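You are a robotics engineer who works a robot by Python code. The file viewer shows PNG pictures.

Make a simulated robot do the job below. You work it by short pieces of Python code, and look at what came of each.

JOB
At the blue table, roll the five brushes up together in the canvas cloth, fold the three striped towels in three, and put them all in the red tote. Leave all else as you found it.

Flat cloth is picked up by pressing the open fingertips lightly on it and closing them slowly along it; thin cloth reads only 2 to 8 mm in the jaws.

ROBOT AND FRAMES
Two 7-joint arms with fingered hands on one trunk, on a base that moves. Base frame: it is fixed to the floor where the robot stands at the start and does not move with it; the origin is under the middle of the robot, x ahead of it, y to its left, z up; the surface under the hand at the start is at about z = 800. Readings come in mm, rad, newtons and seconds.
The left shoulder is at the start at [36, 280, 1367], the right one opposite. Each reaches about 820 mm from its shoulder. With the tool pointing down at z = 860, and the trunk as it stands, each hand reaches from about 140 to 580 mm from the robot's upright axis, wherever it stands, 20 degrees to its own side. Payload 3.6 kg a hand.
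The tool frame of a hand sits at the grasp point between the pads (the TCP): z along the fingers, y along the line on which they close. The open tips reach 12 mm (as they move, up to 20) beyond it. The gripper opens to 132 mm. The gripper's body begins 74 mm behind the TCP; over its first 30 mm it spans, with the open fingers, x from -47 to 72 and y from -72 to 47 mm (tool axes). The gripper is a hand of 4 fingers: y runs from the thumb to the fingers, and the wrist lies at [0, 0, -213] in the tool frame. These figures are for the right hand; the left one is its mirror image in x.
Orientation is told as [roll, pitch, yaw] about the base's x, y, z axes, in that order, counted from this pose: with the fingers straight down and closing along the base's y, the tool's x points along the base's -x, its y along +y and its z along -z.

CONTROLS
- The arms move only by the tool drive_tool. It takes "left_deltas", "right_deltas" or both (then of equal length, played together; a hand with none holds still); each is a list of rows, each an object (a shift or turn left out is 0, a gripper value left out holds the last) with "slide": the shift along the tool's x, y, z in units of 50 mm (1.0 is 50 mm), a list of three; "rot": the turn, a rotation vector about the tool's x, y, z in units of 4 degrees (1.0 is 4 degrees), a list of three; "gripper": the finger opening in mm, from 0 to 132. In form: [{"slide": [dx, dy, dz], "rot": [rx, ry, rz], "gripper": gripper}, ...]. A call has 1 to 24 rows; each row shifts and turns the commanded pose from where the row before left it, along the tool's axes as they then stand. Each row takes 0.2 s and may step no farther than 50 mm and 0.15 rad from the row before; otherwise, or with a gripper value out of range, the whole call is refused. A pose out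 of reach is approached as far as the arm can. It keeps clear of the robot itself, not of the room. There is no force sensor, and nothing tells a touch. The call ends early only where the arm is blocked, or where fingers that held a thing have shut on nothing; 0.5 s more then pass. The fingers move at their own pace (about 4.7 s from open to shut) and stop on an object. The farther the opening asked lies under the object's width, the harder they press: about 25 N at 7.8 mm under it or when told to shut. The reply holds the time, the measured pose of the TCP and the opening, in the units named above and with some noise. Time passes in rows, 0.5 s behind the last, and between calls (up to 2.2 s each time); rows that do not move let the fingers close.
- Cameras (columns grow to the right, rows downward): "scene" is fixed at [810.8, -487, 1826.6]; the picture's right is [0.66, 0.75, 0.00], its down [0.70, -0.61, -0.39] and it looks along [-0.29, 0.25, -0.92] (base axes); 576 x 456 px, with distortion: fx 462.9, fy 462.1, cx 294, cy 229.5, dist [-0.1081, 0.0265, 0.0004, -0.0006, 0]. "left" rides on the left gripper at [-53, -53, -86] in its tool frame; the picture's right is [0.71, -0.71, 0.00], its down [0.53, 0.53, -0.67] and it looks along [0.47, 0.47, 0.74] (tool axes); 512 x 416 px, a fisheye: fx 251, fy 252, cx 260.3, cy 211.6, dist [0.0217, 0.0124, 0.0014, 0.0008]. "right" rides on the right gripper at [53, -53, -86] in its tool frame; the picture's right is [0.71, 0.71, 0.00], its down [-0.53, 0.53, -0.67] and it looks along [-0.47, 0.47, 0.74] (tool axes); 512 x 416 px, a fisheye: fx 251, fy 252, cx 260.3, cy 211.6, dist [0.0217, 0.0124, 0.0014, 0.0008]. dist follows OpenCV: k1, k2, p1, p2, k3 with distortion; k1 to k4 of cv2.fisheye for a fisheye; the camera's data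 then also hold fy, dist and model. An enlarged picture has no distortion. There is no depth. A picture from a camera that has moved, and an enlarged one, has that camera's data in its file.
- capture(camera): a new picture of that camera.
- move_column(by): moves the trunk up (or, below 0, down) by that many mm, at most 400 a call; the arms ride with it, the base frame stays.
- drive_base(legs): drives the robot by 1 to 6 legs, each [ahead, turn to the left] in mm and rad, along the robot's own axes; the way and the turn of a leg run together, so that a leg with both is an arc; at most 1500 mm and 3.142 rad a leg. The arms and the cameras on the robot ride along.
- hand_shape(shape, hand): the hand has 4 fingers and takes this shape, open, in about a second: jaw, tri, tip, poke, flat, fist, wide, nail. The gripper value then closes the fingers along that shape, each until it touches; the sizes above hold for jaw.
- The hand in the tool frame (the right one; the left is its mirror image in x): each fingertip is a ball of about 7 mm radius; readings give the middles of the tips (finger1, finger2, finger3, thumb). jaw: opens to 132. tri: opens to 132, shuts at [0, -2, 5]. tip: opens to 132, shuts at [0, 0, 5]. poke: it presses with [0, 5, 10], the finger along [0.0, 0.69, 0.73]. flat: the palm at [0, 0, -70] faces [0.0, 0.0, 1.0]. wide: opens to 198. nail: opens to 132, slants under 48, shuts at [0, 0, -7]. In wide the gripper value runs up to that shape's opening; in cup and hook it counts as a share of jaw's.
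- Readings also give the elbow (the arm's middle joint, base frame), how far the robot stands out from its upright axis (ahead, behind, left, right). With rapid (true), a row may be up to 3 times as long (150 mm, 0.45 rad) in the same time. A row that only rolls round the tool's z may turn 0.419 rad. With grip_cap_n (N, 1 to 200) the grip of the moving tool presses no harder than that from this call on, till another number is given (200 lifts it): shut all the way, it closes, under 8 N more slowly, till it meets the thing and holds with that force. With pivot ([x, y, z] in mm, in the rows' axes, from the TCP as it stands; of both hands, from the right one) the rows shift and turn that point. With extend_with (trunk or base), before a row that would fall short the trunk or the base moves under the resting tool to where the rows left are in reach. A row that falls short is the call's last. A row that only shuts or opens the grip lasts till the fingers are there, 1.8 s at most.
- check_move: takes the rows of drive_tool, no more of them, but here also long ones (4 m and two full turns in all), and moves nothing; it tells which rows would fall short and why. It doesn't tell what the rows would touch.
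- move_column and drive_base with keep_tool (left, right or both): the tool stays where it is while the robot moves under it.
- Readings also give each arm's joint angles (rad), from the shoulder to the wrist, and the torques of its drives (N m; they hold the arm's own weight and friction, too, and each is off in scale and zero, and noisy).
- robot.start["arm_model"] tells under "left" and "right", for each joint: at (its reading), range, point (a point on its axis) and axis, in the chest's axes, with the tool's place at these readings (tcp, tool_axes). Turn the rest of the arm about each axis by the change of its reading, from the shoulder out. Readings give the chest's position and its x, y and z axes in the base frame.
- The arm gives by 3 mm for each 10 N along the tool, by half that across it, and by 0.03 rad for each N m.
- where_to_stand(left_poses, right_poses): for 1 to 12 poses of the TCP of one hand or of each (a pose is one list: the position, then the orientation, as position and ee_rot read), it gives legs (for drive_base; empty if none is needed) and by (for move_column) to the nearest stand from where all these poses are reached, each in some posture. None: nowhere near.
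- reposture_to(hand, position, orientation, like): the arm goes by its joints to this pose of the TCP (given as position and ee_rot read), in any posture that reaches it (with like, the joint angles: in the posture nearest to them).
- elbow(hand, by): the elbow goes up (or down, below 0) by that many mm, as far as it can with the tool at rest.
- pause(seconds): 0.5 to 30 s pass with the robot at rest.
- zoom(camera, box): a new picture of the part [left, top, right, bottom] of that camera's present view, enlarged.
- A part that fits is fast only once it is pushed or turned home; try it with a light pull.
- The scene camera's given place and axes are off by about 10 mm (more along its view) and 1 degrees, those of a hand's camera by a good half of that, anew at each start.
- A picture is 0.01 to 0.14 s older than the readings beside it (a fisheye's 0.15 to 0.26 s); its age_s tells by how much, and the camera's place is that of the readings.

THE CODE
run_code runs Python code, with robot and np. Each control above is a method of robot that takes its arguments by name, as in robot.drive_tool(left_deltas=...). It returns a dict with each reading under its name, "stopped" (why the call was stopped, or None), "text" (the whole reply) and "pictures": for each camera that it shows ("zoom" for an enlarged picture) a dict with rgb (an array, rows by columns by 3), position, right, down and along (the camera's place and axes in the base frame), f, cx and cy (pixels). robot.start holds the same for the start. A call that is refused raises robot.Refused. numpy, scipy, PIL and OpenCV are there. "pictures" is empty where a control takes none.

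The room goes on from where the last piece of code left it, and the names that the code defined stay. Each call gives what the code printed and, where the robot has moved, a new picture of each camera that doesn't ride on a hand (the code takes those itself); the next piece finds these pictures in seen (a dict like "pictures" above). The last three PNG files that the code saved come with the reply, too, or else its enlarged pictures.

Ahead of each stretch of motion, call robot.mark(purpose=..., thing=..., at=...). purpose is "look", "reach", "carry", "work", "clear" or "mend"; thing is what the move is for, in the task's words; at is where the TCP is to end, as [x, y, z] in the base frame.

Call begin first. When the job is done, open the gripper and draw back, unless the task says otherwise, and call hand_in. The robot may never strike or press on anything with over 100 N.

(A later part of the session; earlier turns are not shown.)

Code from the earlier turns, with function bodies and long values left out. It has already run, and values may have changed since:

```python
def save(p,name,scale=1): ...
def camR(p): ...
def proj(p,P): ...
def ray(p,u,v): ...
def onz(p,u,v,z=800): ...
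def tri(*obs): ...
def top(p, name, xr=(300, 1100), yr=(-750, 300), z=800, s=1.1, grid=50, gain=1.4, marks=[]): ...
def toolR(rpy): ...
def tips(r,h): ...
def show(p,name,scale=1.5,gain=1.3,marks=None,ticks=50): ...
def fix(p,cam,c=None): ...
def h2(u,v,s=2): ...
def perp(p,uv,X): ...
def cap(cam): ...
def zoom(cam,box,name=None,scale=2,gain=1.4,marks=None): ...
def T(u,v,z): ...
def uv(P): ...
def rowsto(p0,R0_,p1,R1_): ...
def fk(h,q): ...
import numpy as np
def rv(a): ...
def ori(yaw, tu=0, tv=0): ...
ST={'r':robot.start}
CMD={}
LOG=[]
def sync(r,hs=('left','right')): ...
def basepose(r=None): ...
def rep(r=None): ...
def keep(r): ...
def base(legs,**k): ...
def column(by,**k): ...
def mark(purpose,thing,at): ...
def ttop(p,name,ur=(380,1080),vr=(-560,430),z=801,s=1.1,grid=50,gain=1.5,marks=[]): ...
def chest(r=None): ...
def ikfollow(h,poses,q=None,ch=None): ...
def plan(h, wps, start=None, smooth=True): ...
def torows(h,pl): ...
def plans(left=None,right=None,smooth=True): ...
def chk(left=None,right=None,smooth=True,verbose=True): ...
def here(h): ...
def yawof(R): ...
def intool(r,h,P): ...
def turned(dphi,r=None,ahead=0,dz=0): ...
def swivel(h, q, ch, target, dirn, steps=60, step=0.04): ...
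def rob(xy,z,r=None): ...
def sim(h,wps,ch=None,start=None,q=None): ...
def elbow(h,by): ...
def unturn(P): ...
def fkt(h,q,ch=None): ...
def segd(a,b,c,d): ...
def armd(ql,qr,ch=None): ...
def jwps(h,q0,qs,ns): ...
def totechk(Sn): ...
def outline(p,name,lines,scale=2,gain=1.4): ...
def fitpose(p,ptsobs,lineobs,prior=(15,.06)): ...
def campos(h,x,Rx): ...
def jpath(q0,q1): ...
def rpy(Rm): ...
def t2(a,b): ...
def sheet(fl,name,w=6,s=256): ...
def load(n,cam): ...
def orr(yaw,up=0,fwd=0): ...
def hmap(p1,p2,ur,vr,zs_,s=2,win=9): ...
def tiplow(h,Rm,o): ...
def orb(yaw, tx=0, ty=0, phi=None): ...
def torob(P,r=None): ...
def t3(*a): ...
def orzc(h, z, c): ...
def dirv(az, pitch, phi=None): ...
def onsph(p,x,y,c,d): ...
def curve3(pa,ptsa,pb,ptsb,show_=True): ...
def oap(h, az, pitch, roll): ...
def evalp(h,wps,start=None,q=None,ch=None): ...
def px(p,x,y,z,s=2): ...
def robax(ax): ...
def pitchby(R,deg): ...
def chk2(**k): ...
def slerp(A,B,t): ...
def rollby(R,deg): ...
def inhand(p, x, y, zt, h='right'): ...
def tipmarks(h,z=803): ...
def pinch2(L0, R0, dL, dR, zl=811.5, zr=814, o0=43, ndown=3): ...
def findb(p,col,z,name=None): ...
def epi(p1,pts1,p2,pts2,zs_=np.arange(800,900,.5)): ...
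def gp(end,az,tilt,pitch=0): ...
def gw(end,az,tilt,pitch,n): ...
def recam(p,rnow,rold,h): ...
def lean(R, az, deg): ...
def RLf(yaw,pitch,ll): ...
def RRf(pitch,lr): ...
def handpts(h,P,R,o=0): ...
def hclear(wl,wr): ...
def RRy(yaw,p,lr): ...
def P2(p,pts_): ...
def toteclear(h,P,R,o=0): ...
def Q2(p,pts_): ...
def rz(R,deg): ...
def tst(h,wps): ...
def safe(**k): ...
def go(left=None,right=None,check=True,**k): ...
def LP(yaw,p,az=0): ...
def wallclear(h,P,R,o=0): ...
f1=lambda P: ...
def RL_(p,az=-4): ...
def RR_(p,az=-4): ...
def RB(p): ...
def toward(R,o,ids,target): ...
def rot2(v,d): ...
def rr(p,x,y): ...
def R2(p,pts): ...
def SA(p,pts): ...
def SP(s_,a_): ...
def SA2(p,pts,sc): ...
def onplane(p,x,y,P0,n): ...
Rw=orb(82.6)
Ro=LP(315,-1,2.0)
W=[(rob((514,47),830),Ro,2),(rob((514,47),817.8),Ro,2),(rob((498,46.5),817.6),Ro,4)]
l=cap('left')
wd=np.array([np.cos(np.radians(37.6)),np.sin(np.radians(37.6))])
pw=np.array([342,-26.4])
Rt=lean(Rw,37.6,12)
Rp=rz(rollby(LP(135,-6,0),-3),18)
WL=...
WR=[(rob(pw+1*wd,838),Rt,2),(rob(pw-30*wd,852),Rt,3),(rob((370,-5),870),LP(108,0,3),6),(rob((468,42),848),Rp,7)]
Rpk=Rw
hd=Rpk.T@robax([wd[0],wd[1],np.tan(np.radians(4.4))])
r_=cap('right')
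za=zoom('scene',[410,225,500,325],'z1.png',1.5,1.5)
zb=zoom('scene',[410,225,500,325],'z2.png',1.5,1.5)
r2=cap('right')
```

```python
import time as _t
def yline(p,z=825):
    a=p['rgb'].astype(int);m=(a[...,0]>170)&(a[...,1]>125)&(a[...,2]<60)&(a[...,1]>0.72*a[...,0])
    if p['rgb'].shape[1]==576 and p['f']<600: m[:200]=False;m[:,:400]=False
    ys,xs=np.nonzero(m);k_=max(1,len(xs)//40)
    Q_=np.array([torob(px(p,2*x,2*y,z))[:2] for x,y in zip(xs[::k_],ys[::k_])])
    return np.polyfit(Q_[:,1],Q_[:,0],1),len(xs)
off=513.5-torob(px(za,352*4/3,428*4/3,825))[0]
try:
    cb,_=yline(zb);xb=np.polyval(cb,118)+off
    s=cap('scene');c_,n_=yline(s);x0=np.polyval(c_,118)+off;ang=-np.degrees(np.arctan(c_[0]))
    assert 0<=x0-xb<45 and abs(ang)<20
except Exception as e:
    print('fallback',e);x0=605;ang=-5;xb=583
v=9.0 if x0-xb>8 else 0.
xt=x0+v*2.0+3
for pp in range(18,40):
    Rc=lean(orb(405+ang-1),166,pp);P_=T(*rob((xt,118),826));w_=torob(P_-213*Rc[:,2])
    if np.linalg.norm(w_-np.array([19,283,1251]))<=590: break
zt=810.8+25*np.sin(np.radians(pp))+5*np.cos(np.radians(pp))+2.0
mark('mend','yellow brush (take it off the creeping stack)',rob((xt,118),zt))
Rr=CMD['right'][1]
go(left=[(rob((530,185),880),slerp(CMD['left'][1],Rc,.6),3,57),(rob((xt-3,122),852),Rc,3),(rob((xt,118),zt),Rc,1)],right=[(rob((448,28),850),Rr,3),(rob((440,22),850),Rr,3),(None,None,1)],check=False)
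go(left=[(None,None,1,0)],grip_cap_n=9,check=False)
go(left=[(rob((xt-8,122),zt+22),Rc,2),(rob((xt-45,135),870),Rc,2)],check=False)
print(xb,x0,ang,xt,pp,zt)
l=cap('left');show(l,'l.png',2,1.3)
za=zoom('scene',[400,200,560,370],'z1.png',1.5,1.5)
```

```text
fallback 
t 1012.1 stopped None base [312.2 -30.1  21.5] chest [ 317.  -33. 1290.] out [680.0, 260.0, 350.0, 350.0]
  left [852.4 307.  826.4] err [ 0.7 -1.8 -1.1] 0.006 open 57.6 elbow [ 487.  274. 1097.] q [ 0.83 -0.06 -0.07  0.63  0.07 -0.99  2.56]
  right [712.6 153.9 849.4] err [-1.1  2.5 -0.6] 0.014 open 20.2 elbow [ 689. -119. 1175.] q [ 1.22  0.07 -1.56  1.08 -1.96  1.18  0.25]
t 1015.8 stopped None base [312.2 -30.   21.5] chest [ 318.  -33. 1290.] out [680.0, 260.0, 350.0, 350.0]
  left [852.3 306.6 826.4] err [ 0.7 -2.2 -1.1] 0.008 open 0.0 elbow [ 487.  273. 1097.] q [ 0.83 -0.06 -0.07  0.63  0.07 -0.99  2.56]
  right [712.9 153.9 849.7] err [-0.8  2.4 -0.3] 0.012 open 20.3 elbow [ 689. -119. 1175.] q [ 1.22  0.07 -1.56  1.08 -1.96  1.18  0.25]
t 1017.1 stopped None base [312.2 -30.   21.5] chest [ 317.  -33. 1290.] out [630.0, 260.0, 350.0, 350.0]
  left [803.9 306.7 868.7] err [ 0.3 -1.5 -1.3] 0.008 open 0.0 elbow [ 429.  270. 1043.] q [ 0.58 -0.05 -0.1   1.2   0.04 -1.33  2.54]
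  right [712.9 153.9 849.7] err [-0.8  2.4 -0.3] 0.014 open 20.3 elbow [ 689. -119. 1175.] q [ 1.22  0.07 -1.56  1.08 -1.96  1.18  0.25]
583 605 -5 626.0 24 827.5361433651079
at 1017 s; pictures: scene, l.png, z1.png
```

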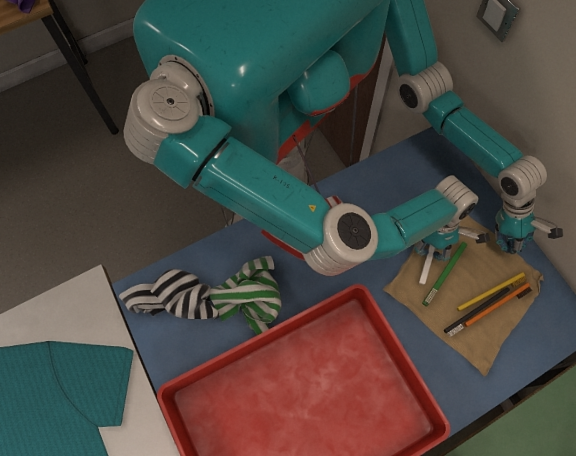

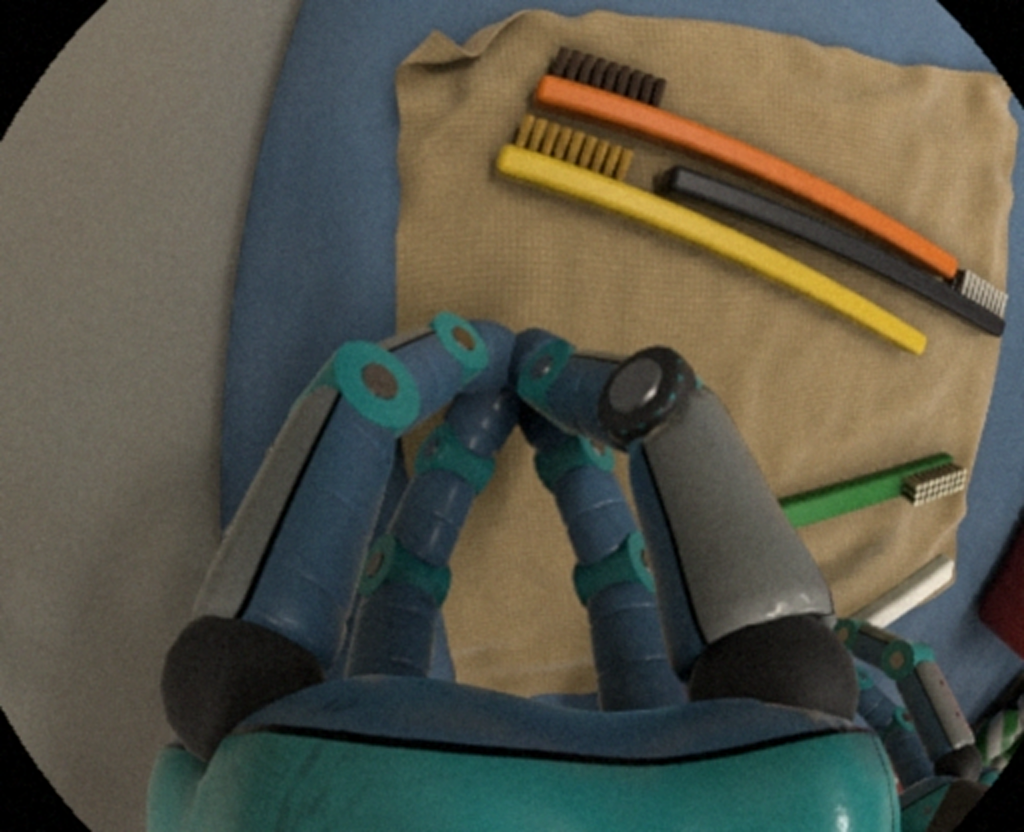

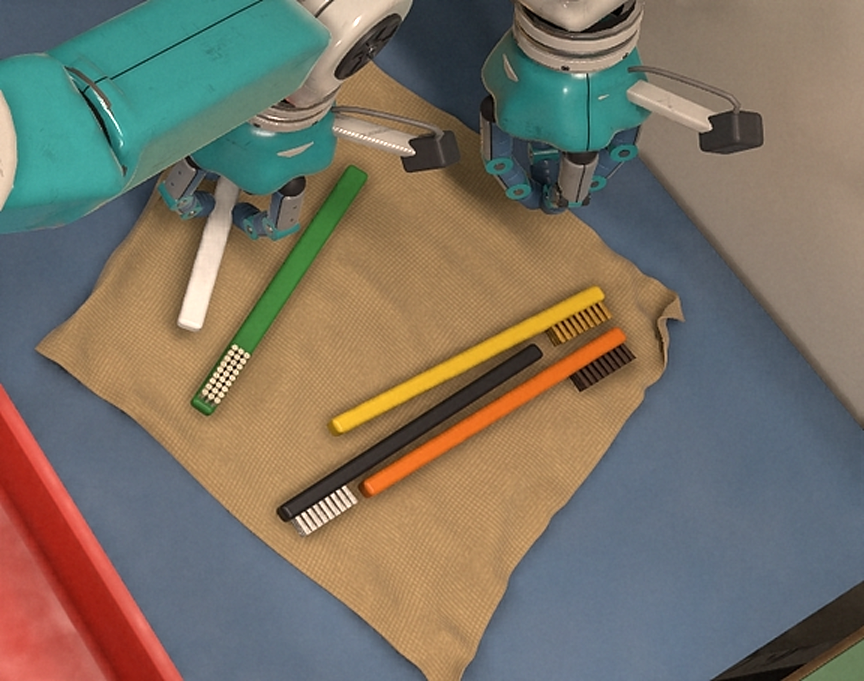

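```python
zb=zoom('scene',[400,200,560,370],'z2.png',1.5,1.5)
print(np.abs(za['rgb'].astype(int)-zb['rgb'].astype(int)).mean())
l=cap('left')
print('Y',R2(l,[(498,160,817),(925,343,817)]),'K',R2(l,[(668,180,817),(1002,326,817)]),'O',R2(l,[(536,90,817),(955,268,817)]))
k=2/1.5
def ZS(p,pts,k=2/1.5): return R2(p,[(x*k,y*k,z) for x,y,z in pts])
print('scene Y',ZS(zb,[(604,292,817),(332,425,817)]),'K',ZS(zb,[(541,349,817),(280,513,817)]),'O',ZS(zb,[(624,332,817),(364,488,817)]),'G',ZS(zb,[(358,169,811),(200,408,811)]))
print('canvas',ZS(zb,[(37,348,802),(450,690,802),(680,300,805),(300,570,802),(600,450,802),(560,225,802)]),R2(l,[(397,280,802),(400,130,802),(700,20,802),(900,60,802),(995,365,802),(955,580,802),(455,680,802)]))
```

```text
1.0571871430902269
Y [array([641.2, 128.7]), array([568.6, -37.3])] K [array([630.8,  76.1]), array([573.1, -93.9])] O [array([662.6, 114.4]), array([599.4, -55.4])]
scene Y [array([649.4, 126.4]), array([566.9, -47.2])] K [array([637.9,  71. ]), array([ 571.2, -109.9])] O [array([670.6, 111.8]), array([600.6, -66.9])] G [array([494.3, 103.6]), array([502.6, -85.7])]
canvas [array([ 407.3, -114.4]), array([ 699.4, -127.5]), array([689.8, 158.2]), array([ 599.6, -125. ]), array([697.9,  46.8]), array([610.6, 156.4])] [array([609. , 167.3]), array([660. , 159.3]), array([694.4,  49.3]), array([689.6, -46.5]), array([ 549.7, -112.6]), array([ 415.8, -119.3]), array([430. , 178.7])]
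at 1017 s; pictures: z2.png
```

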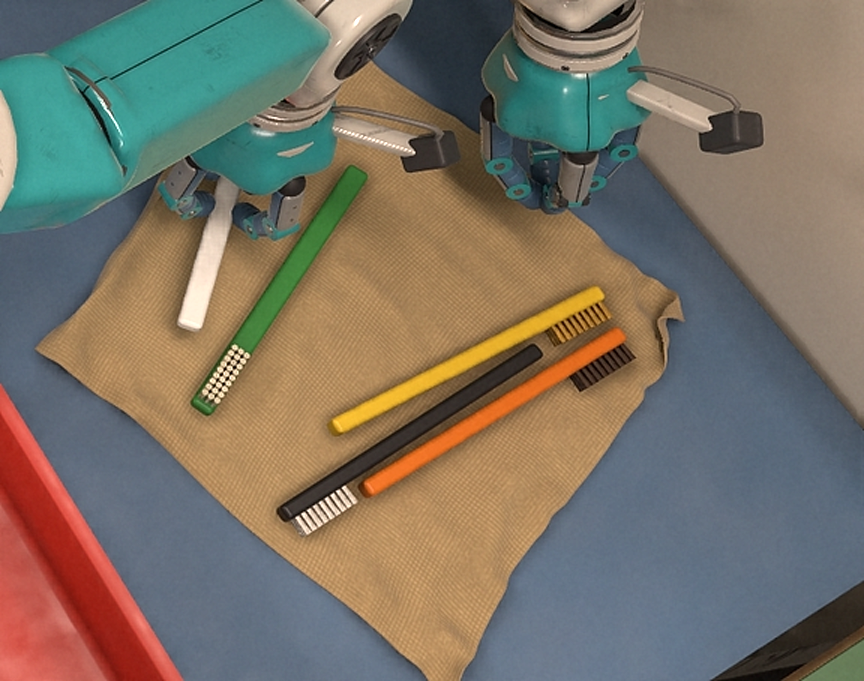

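```python
Rp=LP(135,-7,2.3)
WR=[(rob((464,40),838),Rp,4)]
WL=[(rob((560,160),885),LP(400,-22,-5),4,40)]
tst('right',WR+[(rob((466,42),822.5),Rp,2)]);print(hclear(WL,WR),wallclear('left',WL[0][0],WL[0][1],40))
tst('right',WR+[(rob((466,42),822.5),Rp,2),(rob((470,38),830),rz(rollby(LP(135,-30,0),2),2.3),3),(rob((497,38),830),rz(rollby(LP(135,-30,0),2),2.3),3)])
mark('carry','white brush',rob((466,42),822.5))
go(left=WL,right=WR)
r_=cap('right');show(r_,'r.png',2,1.3)
```

```text
right q [ 1.17 -0.09 -1.52  0.73 -1.96  1.1   0.32] elbow vmax -87 zmin 1157 rob [ 296. -178. 1157.] err 0.0 ['every row is in reach']
[29] (33, 64)
right q [ 1.18  0.02 -1.71  1.03 -2.43  0.98  0.86] elbow vmax -87 zmin 1157 rob [ 308. -209. 1159.] err 0.0 ['every row is in reach']
t 1018.4 stopped None base [312.2 -30.1  21.5] chest [ 317.  -33. 1289.] out [620.0, 260.0, 340.0, 360.0]
  left [774.9 322.2 883.3] err [-0.  -1.6 -1.7] 0.008 open 40.0 elbow [ 413.  282. 1034.] q [ 0.53 -0.   -0.16  1.35  0.03 -1.47  2.49]
  right [728.5 179.6 837.5] err [-0.9  2.7 -0.5] 0.006 open 20.3 elbow [ 665.  -94. 1165.] q [ 1.2  -0.04 -1.52  0.83 -1.96  1.14  0.38]
at 1018 s; pictures: scene, r.png
```

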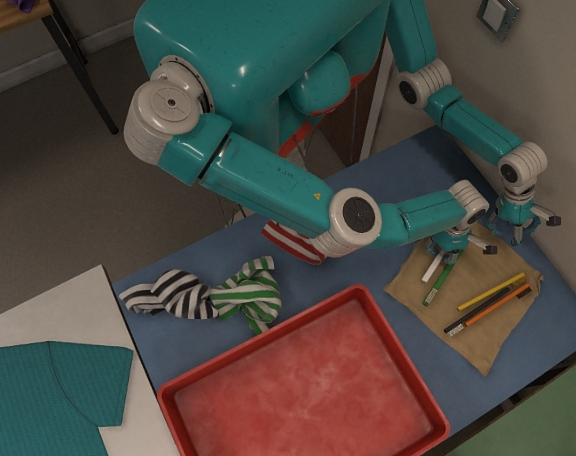

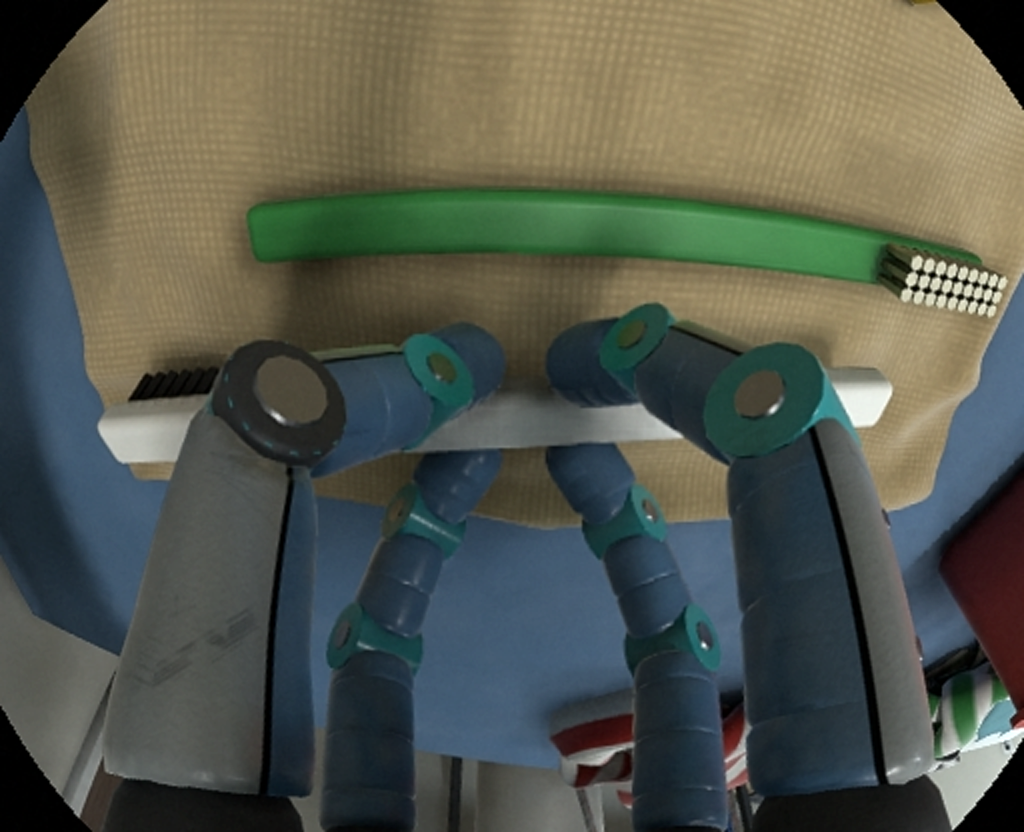

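```python
print('G near',R2(r_,[(260,262,810),(550,256,810),(875,283,810)]),'G far',R2(r_,[(255,205,810),(550,190,810)]))
print('near edge',R2(r_,[(138,478,802),(340,500,802),(550,527,803),(700,520,802),(930,495,802)]),'left',R2(r_,[(85,360,802),(30,140,802)]),'right',R2(r_,[(980,380,802)]))
Pm=np.array(ST['r']['right_position']);print(torob(Pm))
print('W',[onplane(r_,x,y,np.array([0,0,z]),np.array([0,0,1.])) for x,y,z in [(105,442,843),(520,422,836),(885,403,830)]])
```

```text
G near [array([488.8, 105.1]), array([489.8,  38.7]), array([492.8, -44.9])] G far [array([502.3, 104.2]), array([504.1,  39.7])]
near edge [array([410. , 183.8]), array([407.4, 100.4]), array([400. ,  31.5]), array([402.3, -20. ]), array([ 411.1, -125.3])] left [array([459.7, 184.5]), array([529.4, 181. ])] right [array([ 464.9, -117. ])]
[464.132  42.906 837.5  ]
W [array([460.2, 139.8, 843. ]), array([464.5,  44.2, 836. ]), array([469.4, -44.2, 830. ])]
at 1018 s; pictures: none, as the robot has not moved
```

```python
Rp=LP(135,-6,1.2)
go(right=[(rob((464,42),822.5),Rp,2)])
go(right=[(None,None,1,30)],check=False)
Rq=rz(rollby(LP(135,-30,0),2),2.0)
mark('work','brushes (push them together)',rob((496,36),829))
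go(right=[(rob((463,38),829.3),Rq,3,40),(rob((496,37),829.3),Rq,5)],smooth=False)
Rd=LP(135,0,2)
mark('reach','canvas cloth (near flap)',rob((441,29),815))
go(right=[(rob((480,36),838),Rq,1),(rob((441,29),835),Rd,5)])
r_=cap('right');show(r_,'r.png',2,1.3)
zb=zoom('scene',[380,200,560,370],'z2.png',1.5,1.5)
```

```text
t 1019.3 stopped None base [312.2 -30.   21.5] chest [ 318.  -33. 1289.] out [620.0, 260.0, 340.0, 360.0]
  left [775.2 321.7 883.3] err [ 0.3 -2.1 -1.7] 0.008 open 39.2 elbow [ 414.  282. 1034.] q [ 0.53 -0.   -0.16  1.35  0.03 -1.47  2.49]
  right [727.5 180.8 821.7] err [-1.2  2.1 -0.8] 0.005 open 20.3 elbow [ 650.  -84. 1157.] q [ 1.17 -0.1  -1.51  0.71 -1.94  1.11  0.32]
t 1020.5 stopped None base [312.2 -30.1  21.5] chest [ 318.  -33. 1289.] out [620.0, 260.0, 340.0, 360.0]
  left [775.1 321.7 883.2] err [ 0.2 -2.  -1.8] 0.008 open 39.2 elbow [ 414.  282. 1034.] q [ 0.53 -0.   -0.16  1.35  0.03 -1.47  2.49]
  right [727.8 180.8 821.8] err [-1.   2.1 -0.7] 0.005 open 29.5 elbow [ 650.  -85. 1157.] q [ 1.17 -0.1  -1.51  0.71 -1.94  1.11  0.32]
t 1022.6 stopped None base [312.2 -30.1  21.5] chest [ 317.  -33. 1289.] out [620.0, 260.0, 340.0, 350.0]
  left [775.1 321.7 883.2] err [ 0.2 -2.  -1.8] 0.008 open 39.2 elbow [ 414.  282. 1034.] q [ 0.53 -0.   -0.16  1.35  0.03 -1.47  2.49]
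  right [759.8 188.3 828.6] err [-0.6  2.6 -0.7] 0.013 open 40.7 elbow [ 674. -110. 1160.] q [ 1.19  0.01 -1.71  1.03 -2.41  0.99  0.86]
t 1024.3 stopped None base [312.2 -30.1  21.5] chest [ 317.  -33. 1289.] out [620.0, 260.0, 340.0, 350.0]
  left [775.1 321.7 883.3] err [ 0.2 -2.  -1.7] 0.008 open 39.2 elbow [ 414.  282. 1034.] q [ 0.53 -0.   -0.16  1.35  0.03 -1.47  2.49]
  right [710.8 160.6 834. ] err [-1.3  2.4 -1. ] 0.009 open 40.7 elbow [ 671. -101. 1164.] q [ 1.19 -0.02 -1.52  0.86 -1.83  1.19  0.33]
at 1024 s; pictures: scene, r.png, z2.png
```

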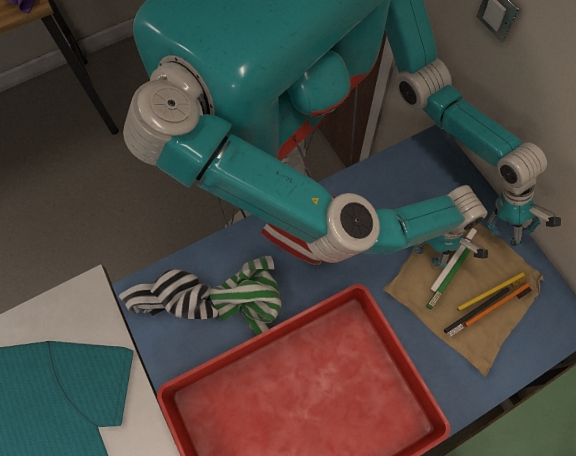

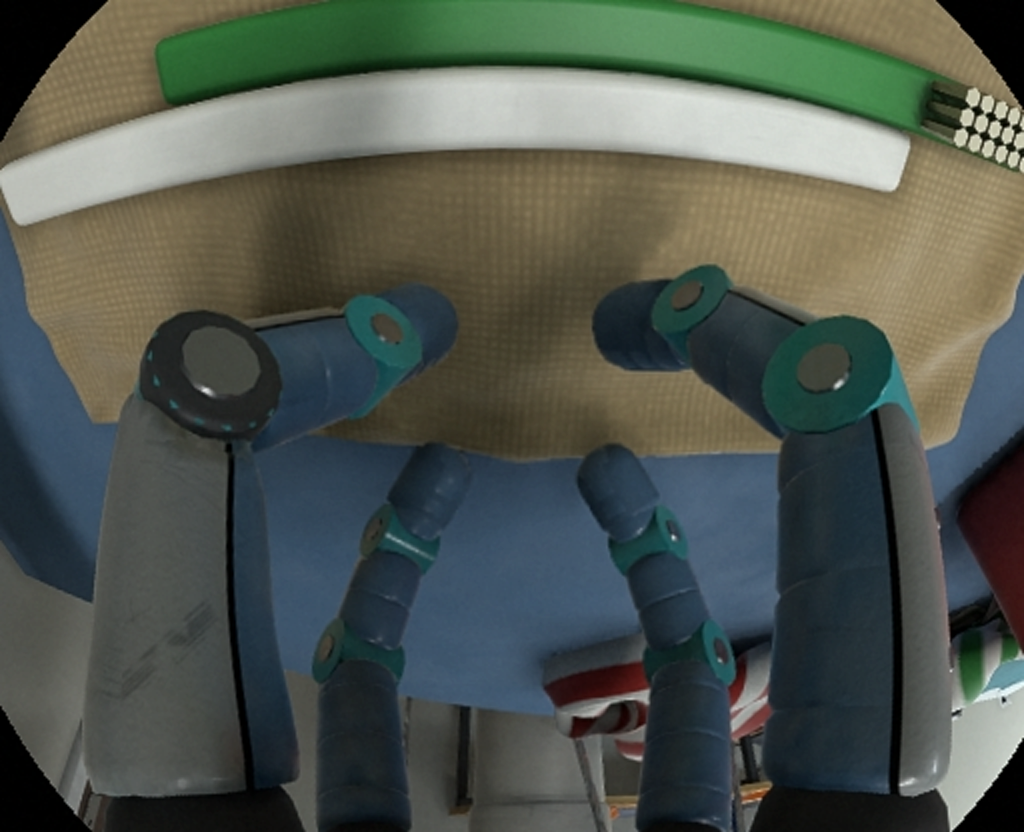

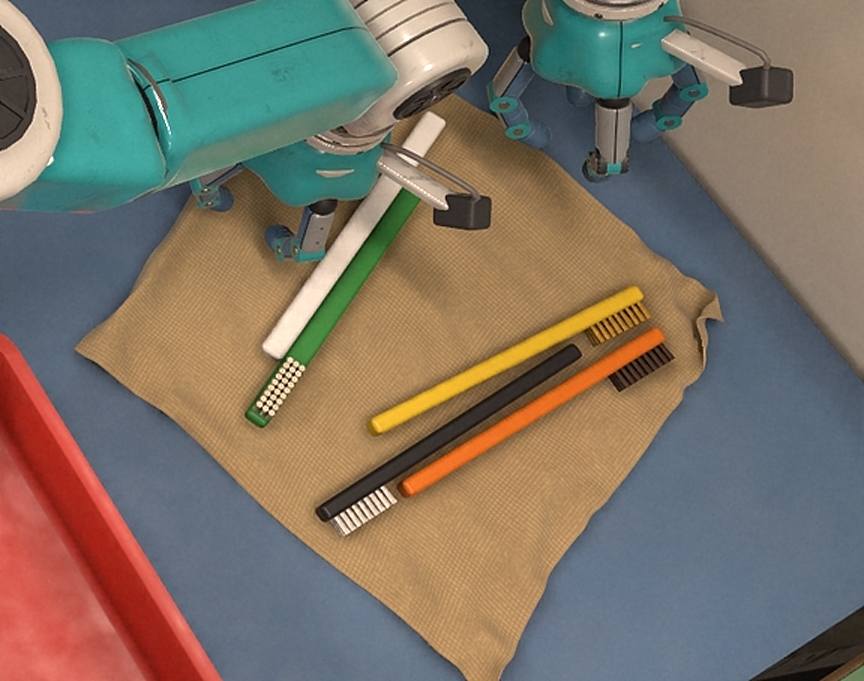

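```python
mark('work','canvas cloth (slide it nearer)',rob((343,39),815))
go(right=[(rob((441,28),815),Rd,2)])
go(right=[(rob((343,39),815),Rd,8)])
r_=cap('right');show(r_,'r.png',2,1.3)
s=cap('scene');show(s,'s.png',2)
l=cap('left');show(l,'l.png',2,1.3)
```

```text
t 1025.1 stopped None base [312.2 -30.   21.5] chest [ 317.  -33. 1289.] out [620.0, 260.0, 340.0, 360.0]
  left [774.9 321.7 883.4] err [-0.  -2.1 -1.6] 0.008 open 39.2 elbow [ 414.  282. 1034.] q [ 0.53 -0.   -0.16  1.35  0.03 -1.47  2.49]
  right [711.6 160.6 815.7] err [-0.8  3.3  0.7] 0.007 open 41.0 elbow [ 660.  -96. 1155.] q [ 1.16 -0.05 -1.53  0.77 -1.84  1.15  0.28]
t 1027.2 stopped None base [312.2 -30.   21.5] chest [ 317.  -33. 1289.] out [620.0, 260.0, 340.0, 350.0]
  left [775.1 321.7 883.3] err [ 0.2 -2.  -1.7] 0.008 open 39.2 elbow [ 414.  282. 1034.] q [ 0.53 -0.   -0.16  1.35  0.03 -1.47  2.49]
  right [616.1 134.8 815.5] err [-1.1  3.1  0.5] 0.009 open 33.5 elbow [ 676. -123. 1148.] q [ 1.13  0.04 -1.63  1.24 -1.98  1.19  0.71]
at 1027 s; pictures: scene, r.png, s.png, l.png
```

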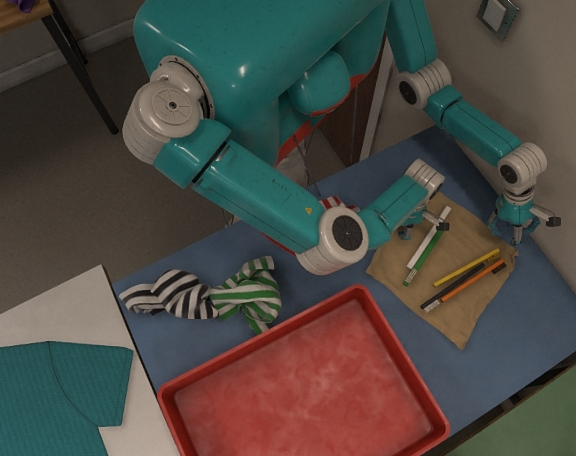

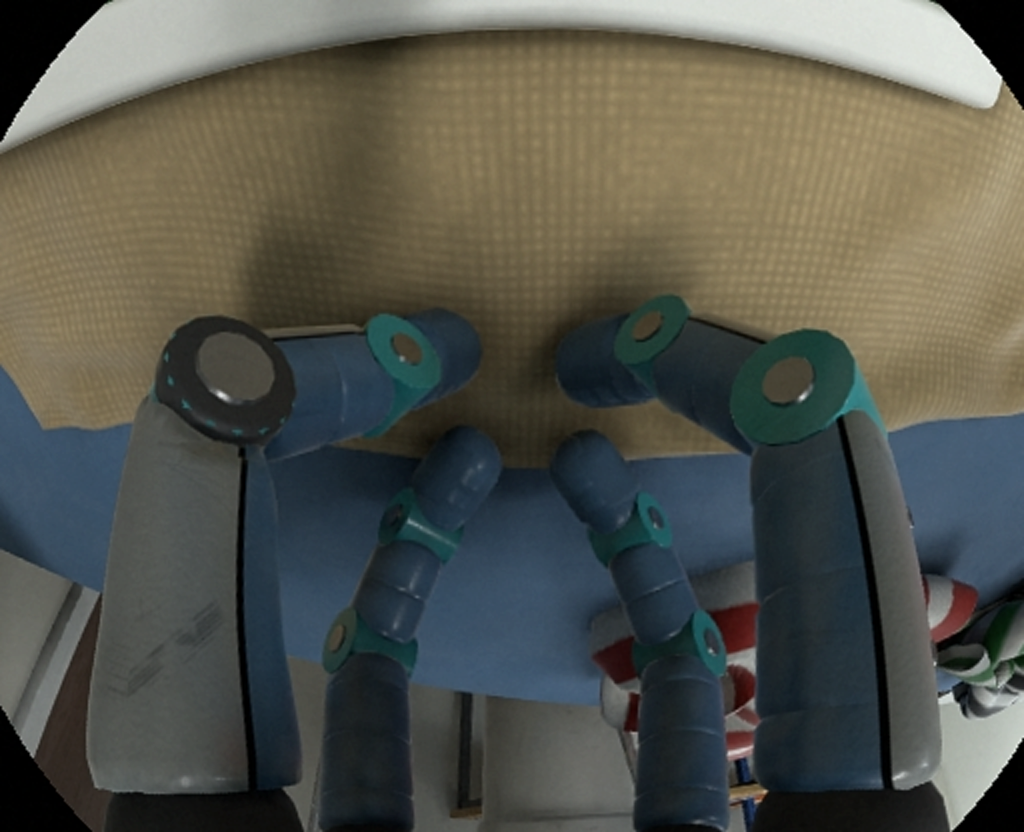

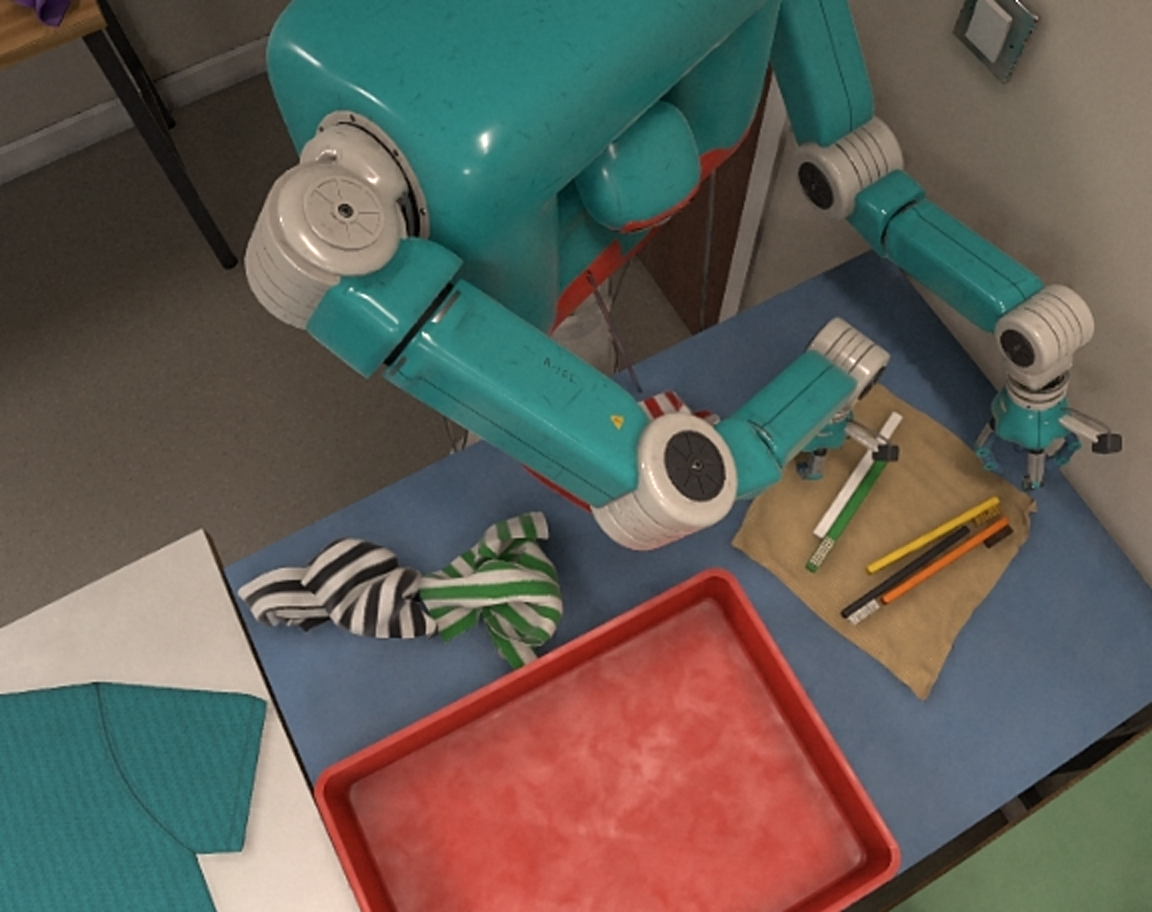

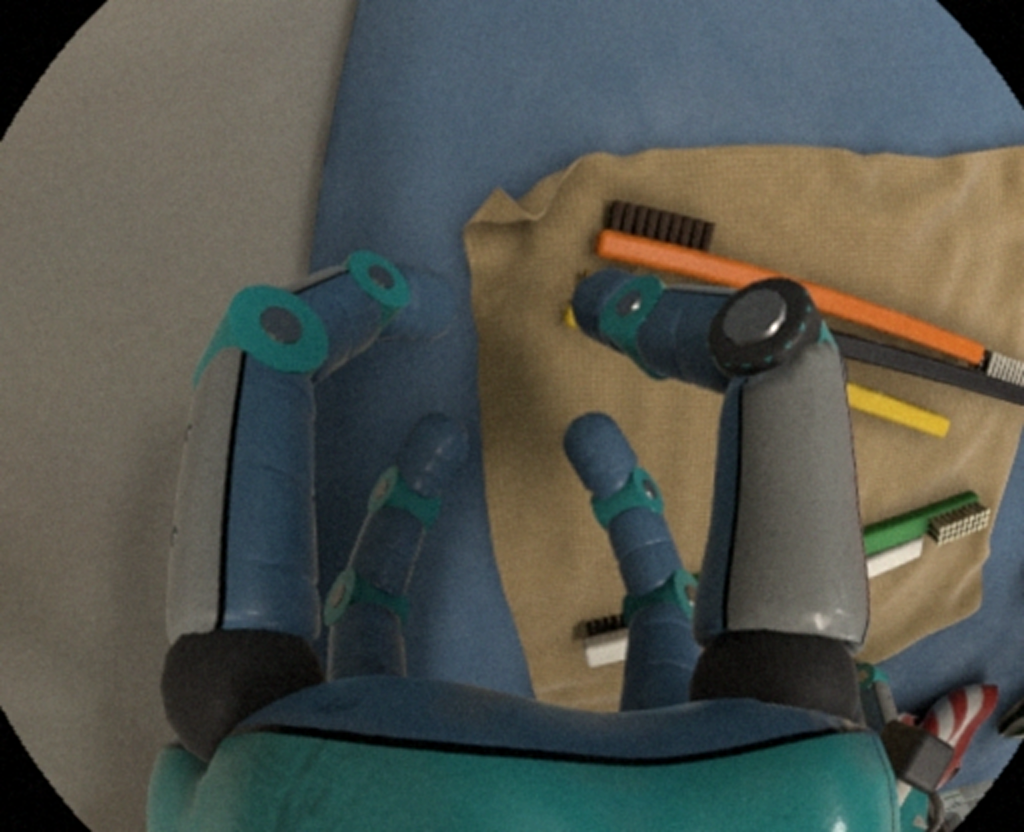

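```python
print('O',R2(l,[(598,244,817),(985,352,817)]),'O bristles',R2(l,[(612,200,815),(714,222,815)]),'Y',R2(l,[(568,318,817),(948,428,817)]),'K',R2(l,[(1020,392,817)]),'G',R2(l,[(975,497,811),(870,530,811)]),'W',R2(l,[(587,652,824),(920,548,812)]))
print('canvas',R2(l,[(467,228,803),(590,152,802),(780,145,802),(940,158,802),(483,450,802),(535,700,802),(980,610,802),(1010,470,802)]))
from scipy.spatial.transform import Rotation as _R
def hinfo(r,h):
    e=r[h+'_ee_rot'];R_=_R.from_euler('xyz',e).as_matrix()@np.diag([-1,1,-1.])
    b=r['robot x, y, heading'];c,s_=np.cos(b[2]),np.sin(b[2]);M=np.array([[c,s_,0],[-s_,c,0],[0,0,1]])
    P_=M@(np.array(r[h+'_position'])-np.array([b[0],b[1],0]));z=M@R_[:,2];x=M@R_[:,1]
    return '%s p%d r%d y%d o%d'%(np.round(P_).astype(int),-np.degrees(np.arctan2(z[0],-z[2])),np.degrees(np.arcsin(z[1])),np.degrees(np.arctan2(-x[0],x[1])),r[h+'_opening'])
for r in LOG:
    if 'left_position' in r and 500<r['time']<690: print(round(r['time']),'L',hinfo(r,'left'),'| R',hinfo(r,'right'),round(r['chest position'][2]))
```

```text
O [array([587.9, 127.7]), array([529.5, -45.9])] O bristles [array([602. , 120.4]), array([590.7,  85.8])] Y [array([564.7, 141.5]), array([496.4, -25.9])] K [array([506.6, -76.6])] G [array([449.2, -62.3]), array([447.4,   9.1])] W [array([419.8, 153. ]), array([427.6, -26.8])]
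canvas [array([601.5, 171.5]), array([621.4, 123.3]), array([618.4,  49.4]), array([614.1, -32.7]), array([515.8, 182.6]), array([362.2, 186.3]), array([ 346.2, -111.8]), array([ 452.9, -100.1])]
502 L [358  72 818] p0 r0 y-44 o0 | R [476 -61 851] p-4 r0 y25 o46 1290
505 L [358  72 818] p0 r0 y-44 o0 | R [471 -61 831] p-3 r0 y23 o14 1290
508 L [358  72 818] p0 r0 y-44 o0 | R [430 -60 856] p0 r0 y44 o14 1289
510 L [358  72 818] p0 r0 y-44 o0 | R [456 -55 824] p0 r0 y39 o14 1289
512 L [358  72 817] p0 r0 y-44 o0 | R [457 -55 849] p0 r0 y39 o21 1289
515 L [358  72 818] p0 r0 y-44 o0 | R [489 -69 817] p-2 r0 y34 o13 1289
518 L [358  72 818] p0 r0 y-44 o0 | R [420 -60 856] p0 r0 y40 o13 1289
520 L [358  72 818] p0 r0 y-44 o0 | R [421 -60 840] p0 r0 y40 o22 1289
524 L [358  72 818] p0 r0 y-44 o0 | R [ 342 -140  836] p0 r0 y-44 o41 1289
527 L [358  66 818] p0 r0 y-44 o0 | R [ 344 -138  817] p0 r0 y-44 o0 1290
532 L [373  81 857] p1 r0 y-44 o0 | R [ 361 -124  860] p22 r0 y-42 o0 1290
534 L [403  78 847] p3 r0 y-44 o0 | R [ 390 -123  850] p22 r0 y-42 o0 1289
537 L [413  78 872] p-1 r0 y-44 o44 | R [ 401 -124  876] p12 r0 y-44 o45 1289
542 L [426 124 889] p-13 r0 y-44 o43 | R [453 -46 821] p-8 r0 y-50 o43 1290
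545 L [427 124 889] p-13 r0 y-44 o43 | R [ 371 -139  885] p-18 r0 y14 o58 1290
549 L [427 124 889] p-13 r0 y-44 o43 | R [377 -69 849] p-24 r0 y42 o75 1289
553 L [427 124 889] p-13 r0 y-44 o43 | R [369 -95 850] p-24 r0 y42 o0 1289
558 L [427 124 889] p-13 r0 y-44 o43 | R [443 -93 834] p10 r0 y44 o0 1290
562 L [431  59 890] p-7 r0 y-44 o36 | R [263 -76 856] p-39 r0 y37 o0 1289
564 L [401  56 856] p0 r0 y-44 o23 | R [263 -76 856] p-39 r0 y37 o0 1290
567 L [400  53 833] p0 r0 y-44 o0 | R [263 -76 856] p-39 r0 y37 o0 1290
570 L [293  86 850] p-31 r0 y-40 o0 | R [263 -76 856] p-39 r0 y37 o0 1289
574 L [436 -24 842] p0 r0 y-44 o29 | R [263 -76 856] p-39 r0 y37 o0 1289
577 L [448 -22 815] p0 r0 y-44 o13 | R [263 -76 856] p-39 r0 y37 o0 1289
579 L [371 -93 845] p-5 r-18 y-31 o13 | R [263 -76 856] p-39 r0 y37 o0 1290
582 L [350  21 863] p-10 r9 y-15 o13 | R [263 -76 856] p-39 r0 y37 o0 1290
583 L [375  -2 847] p0 r0 y-43 o13 | R [263 -76 856] p-39 r0 y37 o0 1290
585 L [376  -2 839] p0 r0 y-43 o29 | R [263 -76 856] p-39 r0 y37 o0 1290
587 L [298  50 856] p-29 r8 y-43 o34 | R [262 -76 856] p-39 r0 y37 o0 1290
590 L [375  -2 839] p0 r0 y-43 o14 | R [264 -76 856] p-39 r0 y37 o0 1290
592 L [378 -34 838] p0 r0 y-43 o14 | R [264 -76 856] p-39 r0 y37 o0 1290
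594 L [375   2 839] p0 r0 y-43 o14 | R [264 -76 856] p-39 r0 y37 o0 1290
596 L [378 -20 839] p0 r0 y-43 o30 | R [264 -76 856] p-39 r0 y37 o0 1290
598 L [315  37 864] p-20 r0 y-13 o46 | R [264 -76 856] p-39 r0 y37 o0 1290
599 L [305  28 820] p-14 r-14 y-13 o33 | R [263 -76 856] p-39 r0 y37 o0 1290
600 L [306  27 819] p-14 r-14 y-13 o24 | R [264 -76 856] p-39 r0 y37 o0 1290
604 L [306  27 819] p-14 r-14 y-13 o13 | R [264 -76 856] p-39 r0 y37 o0 1290
605 L [278  50 836] p-17 r-7 y-12 o12 | R [267 -68 854] p-39 r0 y37 o0 1290
614 L [353  28 896] p-8 r-12 y0 o12 | R [353 -91 906] p-26 r10 y40 o0 1289
617 L [421  32 836] p0 r-12 y5 o12 | R [433 -89 837] p-4 r12 y45 o0 1289
622 L [420  33 836] p0 r-12 y5 o26 | R [432 -90 837] p-4 r12 y45 o22 1289
625 L [554  54 845] p-9 r0 y-47 o39 | R [ 544 -119  845] p-9 r0 y41 o40 1290
628 L [552  53 831] p-9 r0 y-47 o39 | R [ 545 -118  821] p-10 r0 y41 o0 1289
635 L [563  48 820] p-9 r0 y-47 o39 | R [ 548 -105  828] p-9 r0 y41 o0 1290
641 L [561  49 816] p-10 r0 y-47 o0 | R [ 548 -105  828] p-9 r0 y41 o0 1289
652 L [456  40 914] p-22 r0 y-22 o0 | R [ 451 -113  911] p-23 r4 y41 o0 1290
658 L [364  45 835] p-35 r0 y-4 o0 | R [ 360 -119  831] p-37 r4 y19 o0 1290
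660 L [362  47 835] p-34 r0 y-4 o26 | R [ 356 -119  829] p-37 r4 y19 o28 1290
662 L [351  70 868] p-24 r0 y-9 o40 | R [ 346 -126  872] p-29 r0 y31 o42 1289
665 L [378 109 835] p-5 r0 y43 o44 | R [ 422 -179  858] p-5 r-27 y49 o41 1290
669 L [379 106 816] p-5 r0 y43 o0 | R [ 422 -179  858] p-5 r-27 y49 o41 1290
670 L [379 130 826] p-5 r0 y43 o0 | R [ 422 -179  858] p-5 r-27 y49 o41 1290
671 L [379 126 846] p-5 r0 y43 o0 | R [ 422 -179  858] p-5 r-27 y49 o41 1290
675 L [389 133 825] p-6 r0 y42 o58 | R [ 422 -179  858] p-5 r-27 y49 o41 1290
678 L [387 134 816] p-7 r0 y43 o0 | R [ 421 -178  858] p-5 r-27 y49 o41 1289
680 L [386 136 842] p-6 r0 y42 o0 | R [ 422 -178  858] p-5 r-27 y49 o41 1289
683 L [386 136 827] p-6 r0 y42 o0 | R [ 360 -151  830] p4 r-13 y40 o69 1289
689 L [383 120 827] p-6 r0 y42 o0 | R [ 357 -145  822] p-3 r-14 y40 o0 1289
at 1027 s; pictures: none, as the robot has not moved
```

```python
print('right cam: W near',R2(r_,[(550,28,812),(100,110,820),(980,105,809)]),'edge',R2(r_,[(45,428,802),(350,450,802),(520,468,802),(700,455,802),(1000,413,802)]))
n_=np.array([np.cos(np.radians(-18.6)),np.sin(np.radians(-18.6))]);a_=np.array([-n_[1],n_[0]])
pc=np.array([558.5,41])-6*a_
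pp=30;L=20.5
ball=pc+(4.5+28)*n_;tcp=ball+(L*np.cos(np.radians(pp))-5*np.sin(np.radians(pp)))*n_
def zt_(pp,L=L): return 811.3+L*np.sin(np.radians(pp))+5*np.cos(np.radians(pp))+1.8
Rs=LP(405,-pp,-18.6)
WL=[(rob((590,70),875),LP(403,-27,-12),3,44),(rob(tcp,848),Rs,2)]
WR=[(rob((340,35),838),Rd,2,41),(rob((322,-22),850),LP(135,10,1),3)]
print(tcp,zt_(pp));tst('left',WL+[(rob(tcp,zt_(pp)),Rs,2)]);tst('right',WR)
mark('reach','brushes (the three skewed ones)',rob(tcp,zt_(pp)))
go(left=WL,right=WR)
l=cap('left');show(l,'l.png',2,1.3)
r_=cap('right');show(r_,'r.png',2,1.3)
```

```text
right cam: W near [array([410.7,  42. ]), array([406.9, 105.9]), array([415.9, -33.8])] edge [array([324.8, 192. ]), array([321.5,  84.3]), array([317. ,  42.3]), array([322.7,  -2.8]), array([ 341.4, -105.8])]
[601.846  20.082] 827.6801270189221
left q [ 0.8  -0.18 -0.22  0.66 -0.   -0.89  2.56] elbow vmax 272 zmin 1042 rob [ 253.  182. 1088.] err 0.0 ['every row is in reach']
right q [ 1.13  0.27 -1.57  1.5  -1.82  1.27  0.67] elbow vmax -128 zmin 1154 rob [ 320. -289. 1162.] err 0.0 ['every row is in reach']
t 1029.0 stopped None base [312.2 -30.1  21.5] chest [ 317.  -33. 1289.] out [640.0, 260.0, 360.0, 360.0]
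  left [864.9 206.1 847.5] err [-0.1 -2.7 -0.5] 0.005 open 42.8 elbow [ 475.  239. 1081.] q [ 0.77 -0.15 -0.3   0.79  0.05 -0.99  2.6 ]
  right [618.7  70.7 850.3] err [-1.2  3.4  0.3] 0.009 open 41.9 elbow [ 716. -181. 1162.] q [ 1.13  0.27 -1.57  1.5  -1.82  1.27  0.67]
at 1029 s; pictures: scene, l.png, r.png
```

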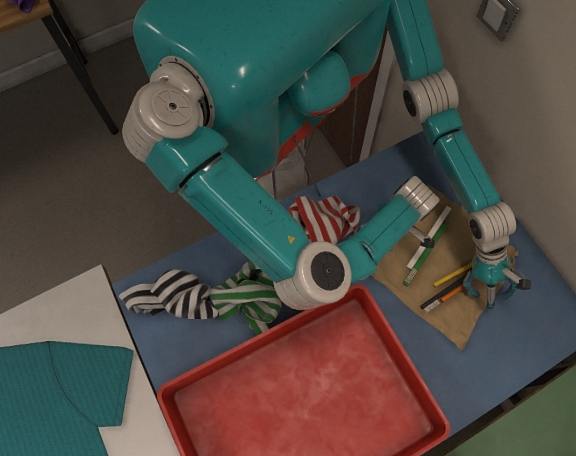

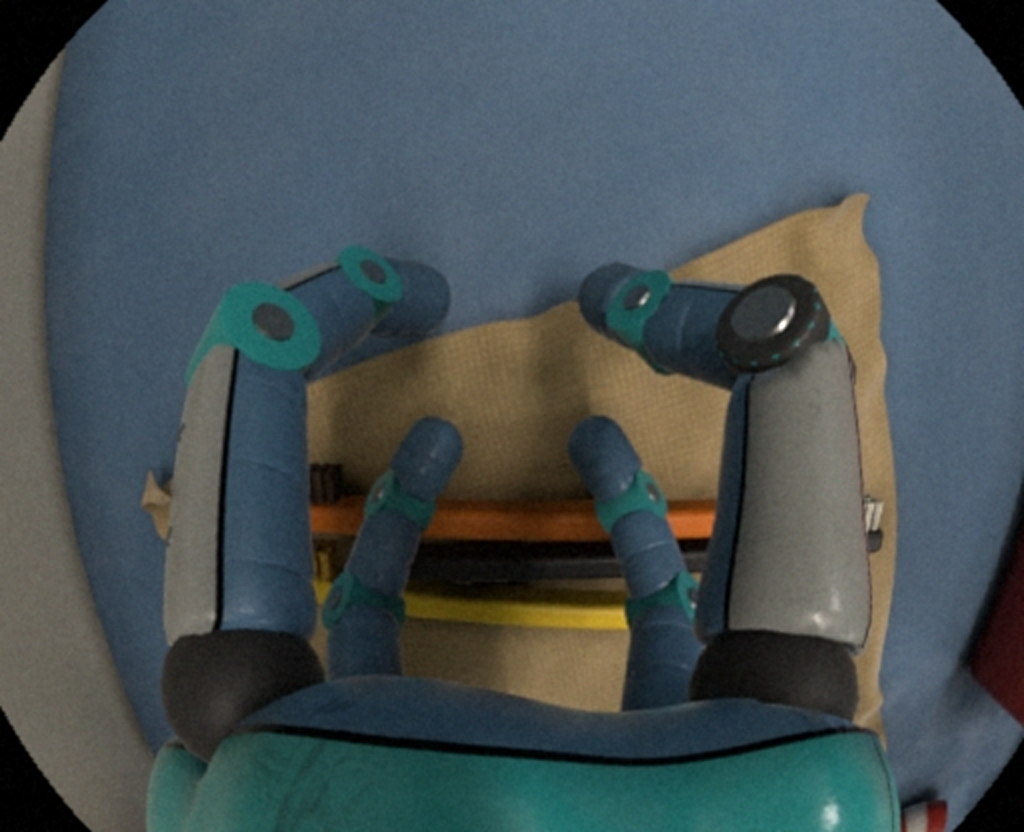

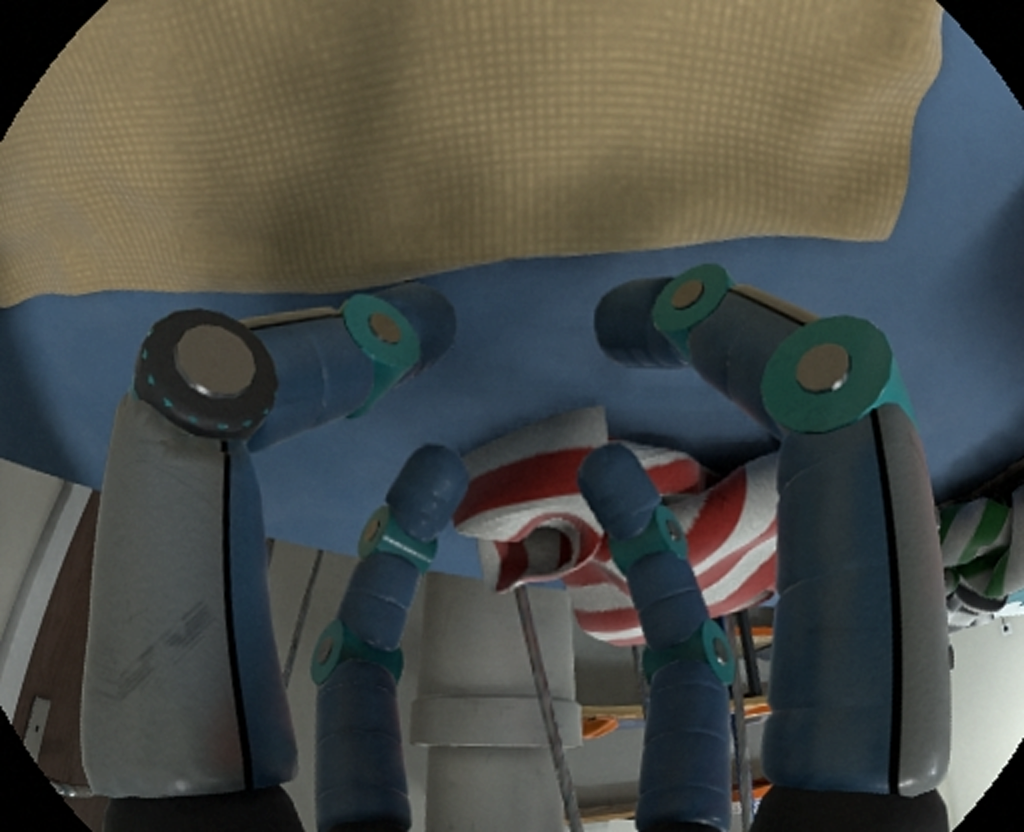

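```python
print('O far',R2(l,[(520,502,803),(700,502,803)]),[np.round(torob(t)) for t in tips(ST['r'],'left')])
def sweep_pose(c,az,pp,gap=0):
    n_=np.array([np.cos(np.radians(az)),np.sin(np.radians(az))]);sl=np.radians(26+pp)
    d_=6*np.tan(sl)+8.3/np.cos(sl)-2
    t_=np.array(c)+(d_+gap+L*np.cos(np.radians(pp))-5*np.sin(np.radians(pp)))*n_
    return rob(t_,zt_(pp)),LP(405,-pp,az)
W=[(rob(tcp,zt_(30)),Rs,2)]
for c,az,pp in (((535,41),-12,24),((505,45),-3.5,15),((479,46),3.0,9)):
    W.append(sweep_pose(c,az,pp)+(4,));print(np.round(torob(T(*W[-1][0]))))
tst('left',W);print(hclear([W[-1]],[(uv(CMD['right'][0]),CMD['right'][1])]))
mark('work','brushes (push them together)',W[-1][0])
go(left=W[:1]);go(left=W[1:])
l=cap('left');show(l,'l.png',2,1.3)
zb=zoom('scene',[350,170,530,360],'z2.png',1.5,1.5)
```

```text
O far [array([561.8,  29.8]), array([541.4, -27. ])] [array([626.,  30., 852.]), array([593.,  42., 834.]), array([580.,   2., 832.]), array([613.,  -7., 853.])]
[569.  34. 826.]
[538.  43. 823.]
[511.  48. 821.]
left q [ 0.67 -0.2  -0.24  0.93 -0.04 -1.43  2.92] elbow vmax 239 zmin 1062 rob [ 225.  183. 1062.] err 0.0 ['every row is in reach']
[29]
t 1030.1 stopped None base [312.2 -30.   21.5] chest [ 318.  -33. 1289.] out [640.0, 260.0, 360.0, 360.0]
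  left [864.8 205.8 827. ] err [-0.3 -3.  -0.7] 0.005 open 42.8 elbow [ 479.  237. 1086.] q [ 0.79 -0.16 -0.29  0.68  0.05 -0.9   2.59]
  right [618.7  70.9 850.1] err [-1.2  3.6  0.1] 0.007 open 41.9 elbow [ 715. -179. 1162.] q [ 1.13  0.27 -1.57  1.49 -1.82  1.27  0.67]
t 1032.8 stopped None base [312.2 -30.   21.5] chest [ 318.  -33. 1289.] out [600.0, 260.0, 350.0, 360.0]
  left [769.9 199.2 820.4] err [-0.3 -1.9 -0.8] 0.007 open 42.8 elbow [ 454.  239. 1062.] q [ 0.68 -0.14 -0.37  0.95  0.08 -1.44  2.98]
  right [618.7  70.9 850.1] err [-1.2  3.6  0.1] 0.007 open 41.9 elbow [ 715. -179. 1162.] q [ 1.13  0.27 -1.57  1.49 -1.82  1.27  0.67]
at 1033 s; pictures: scene, l.png, z2.png
```

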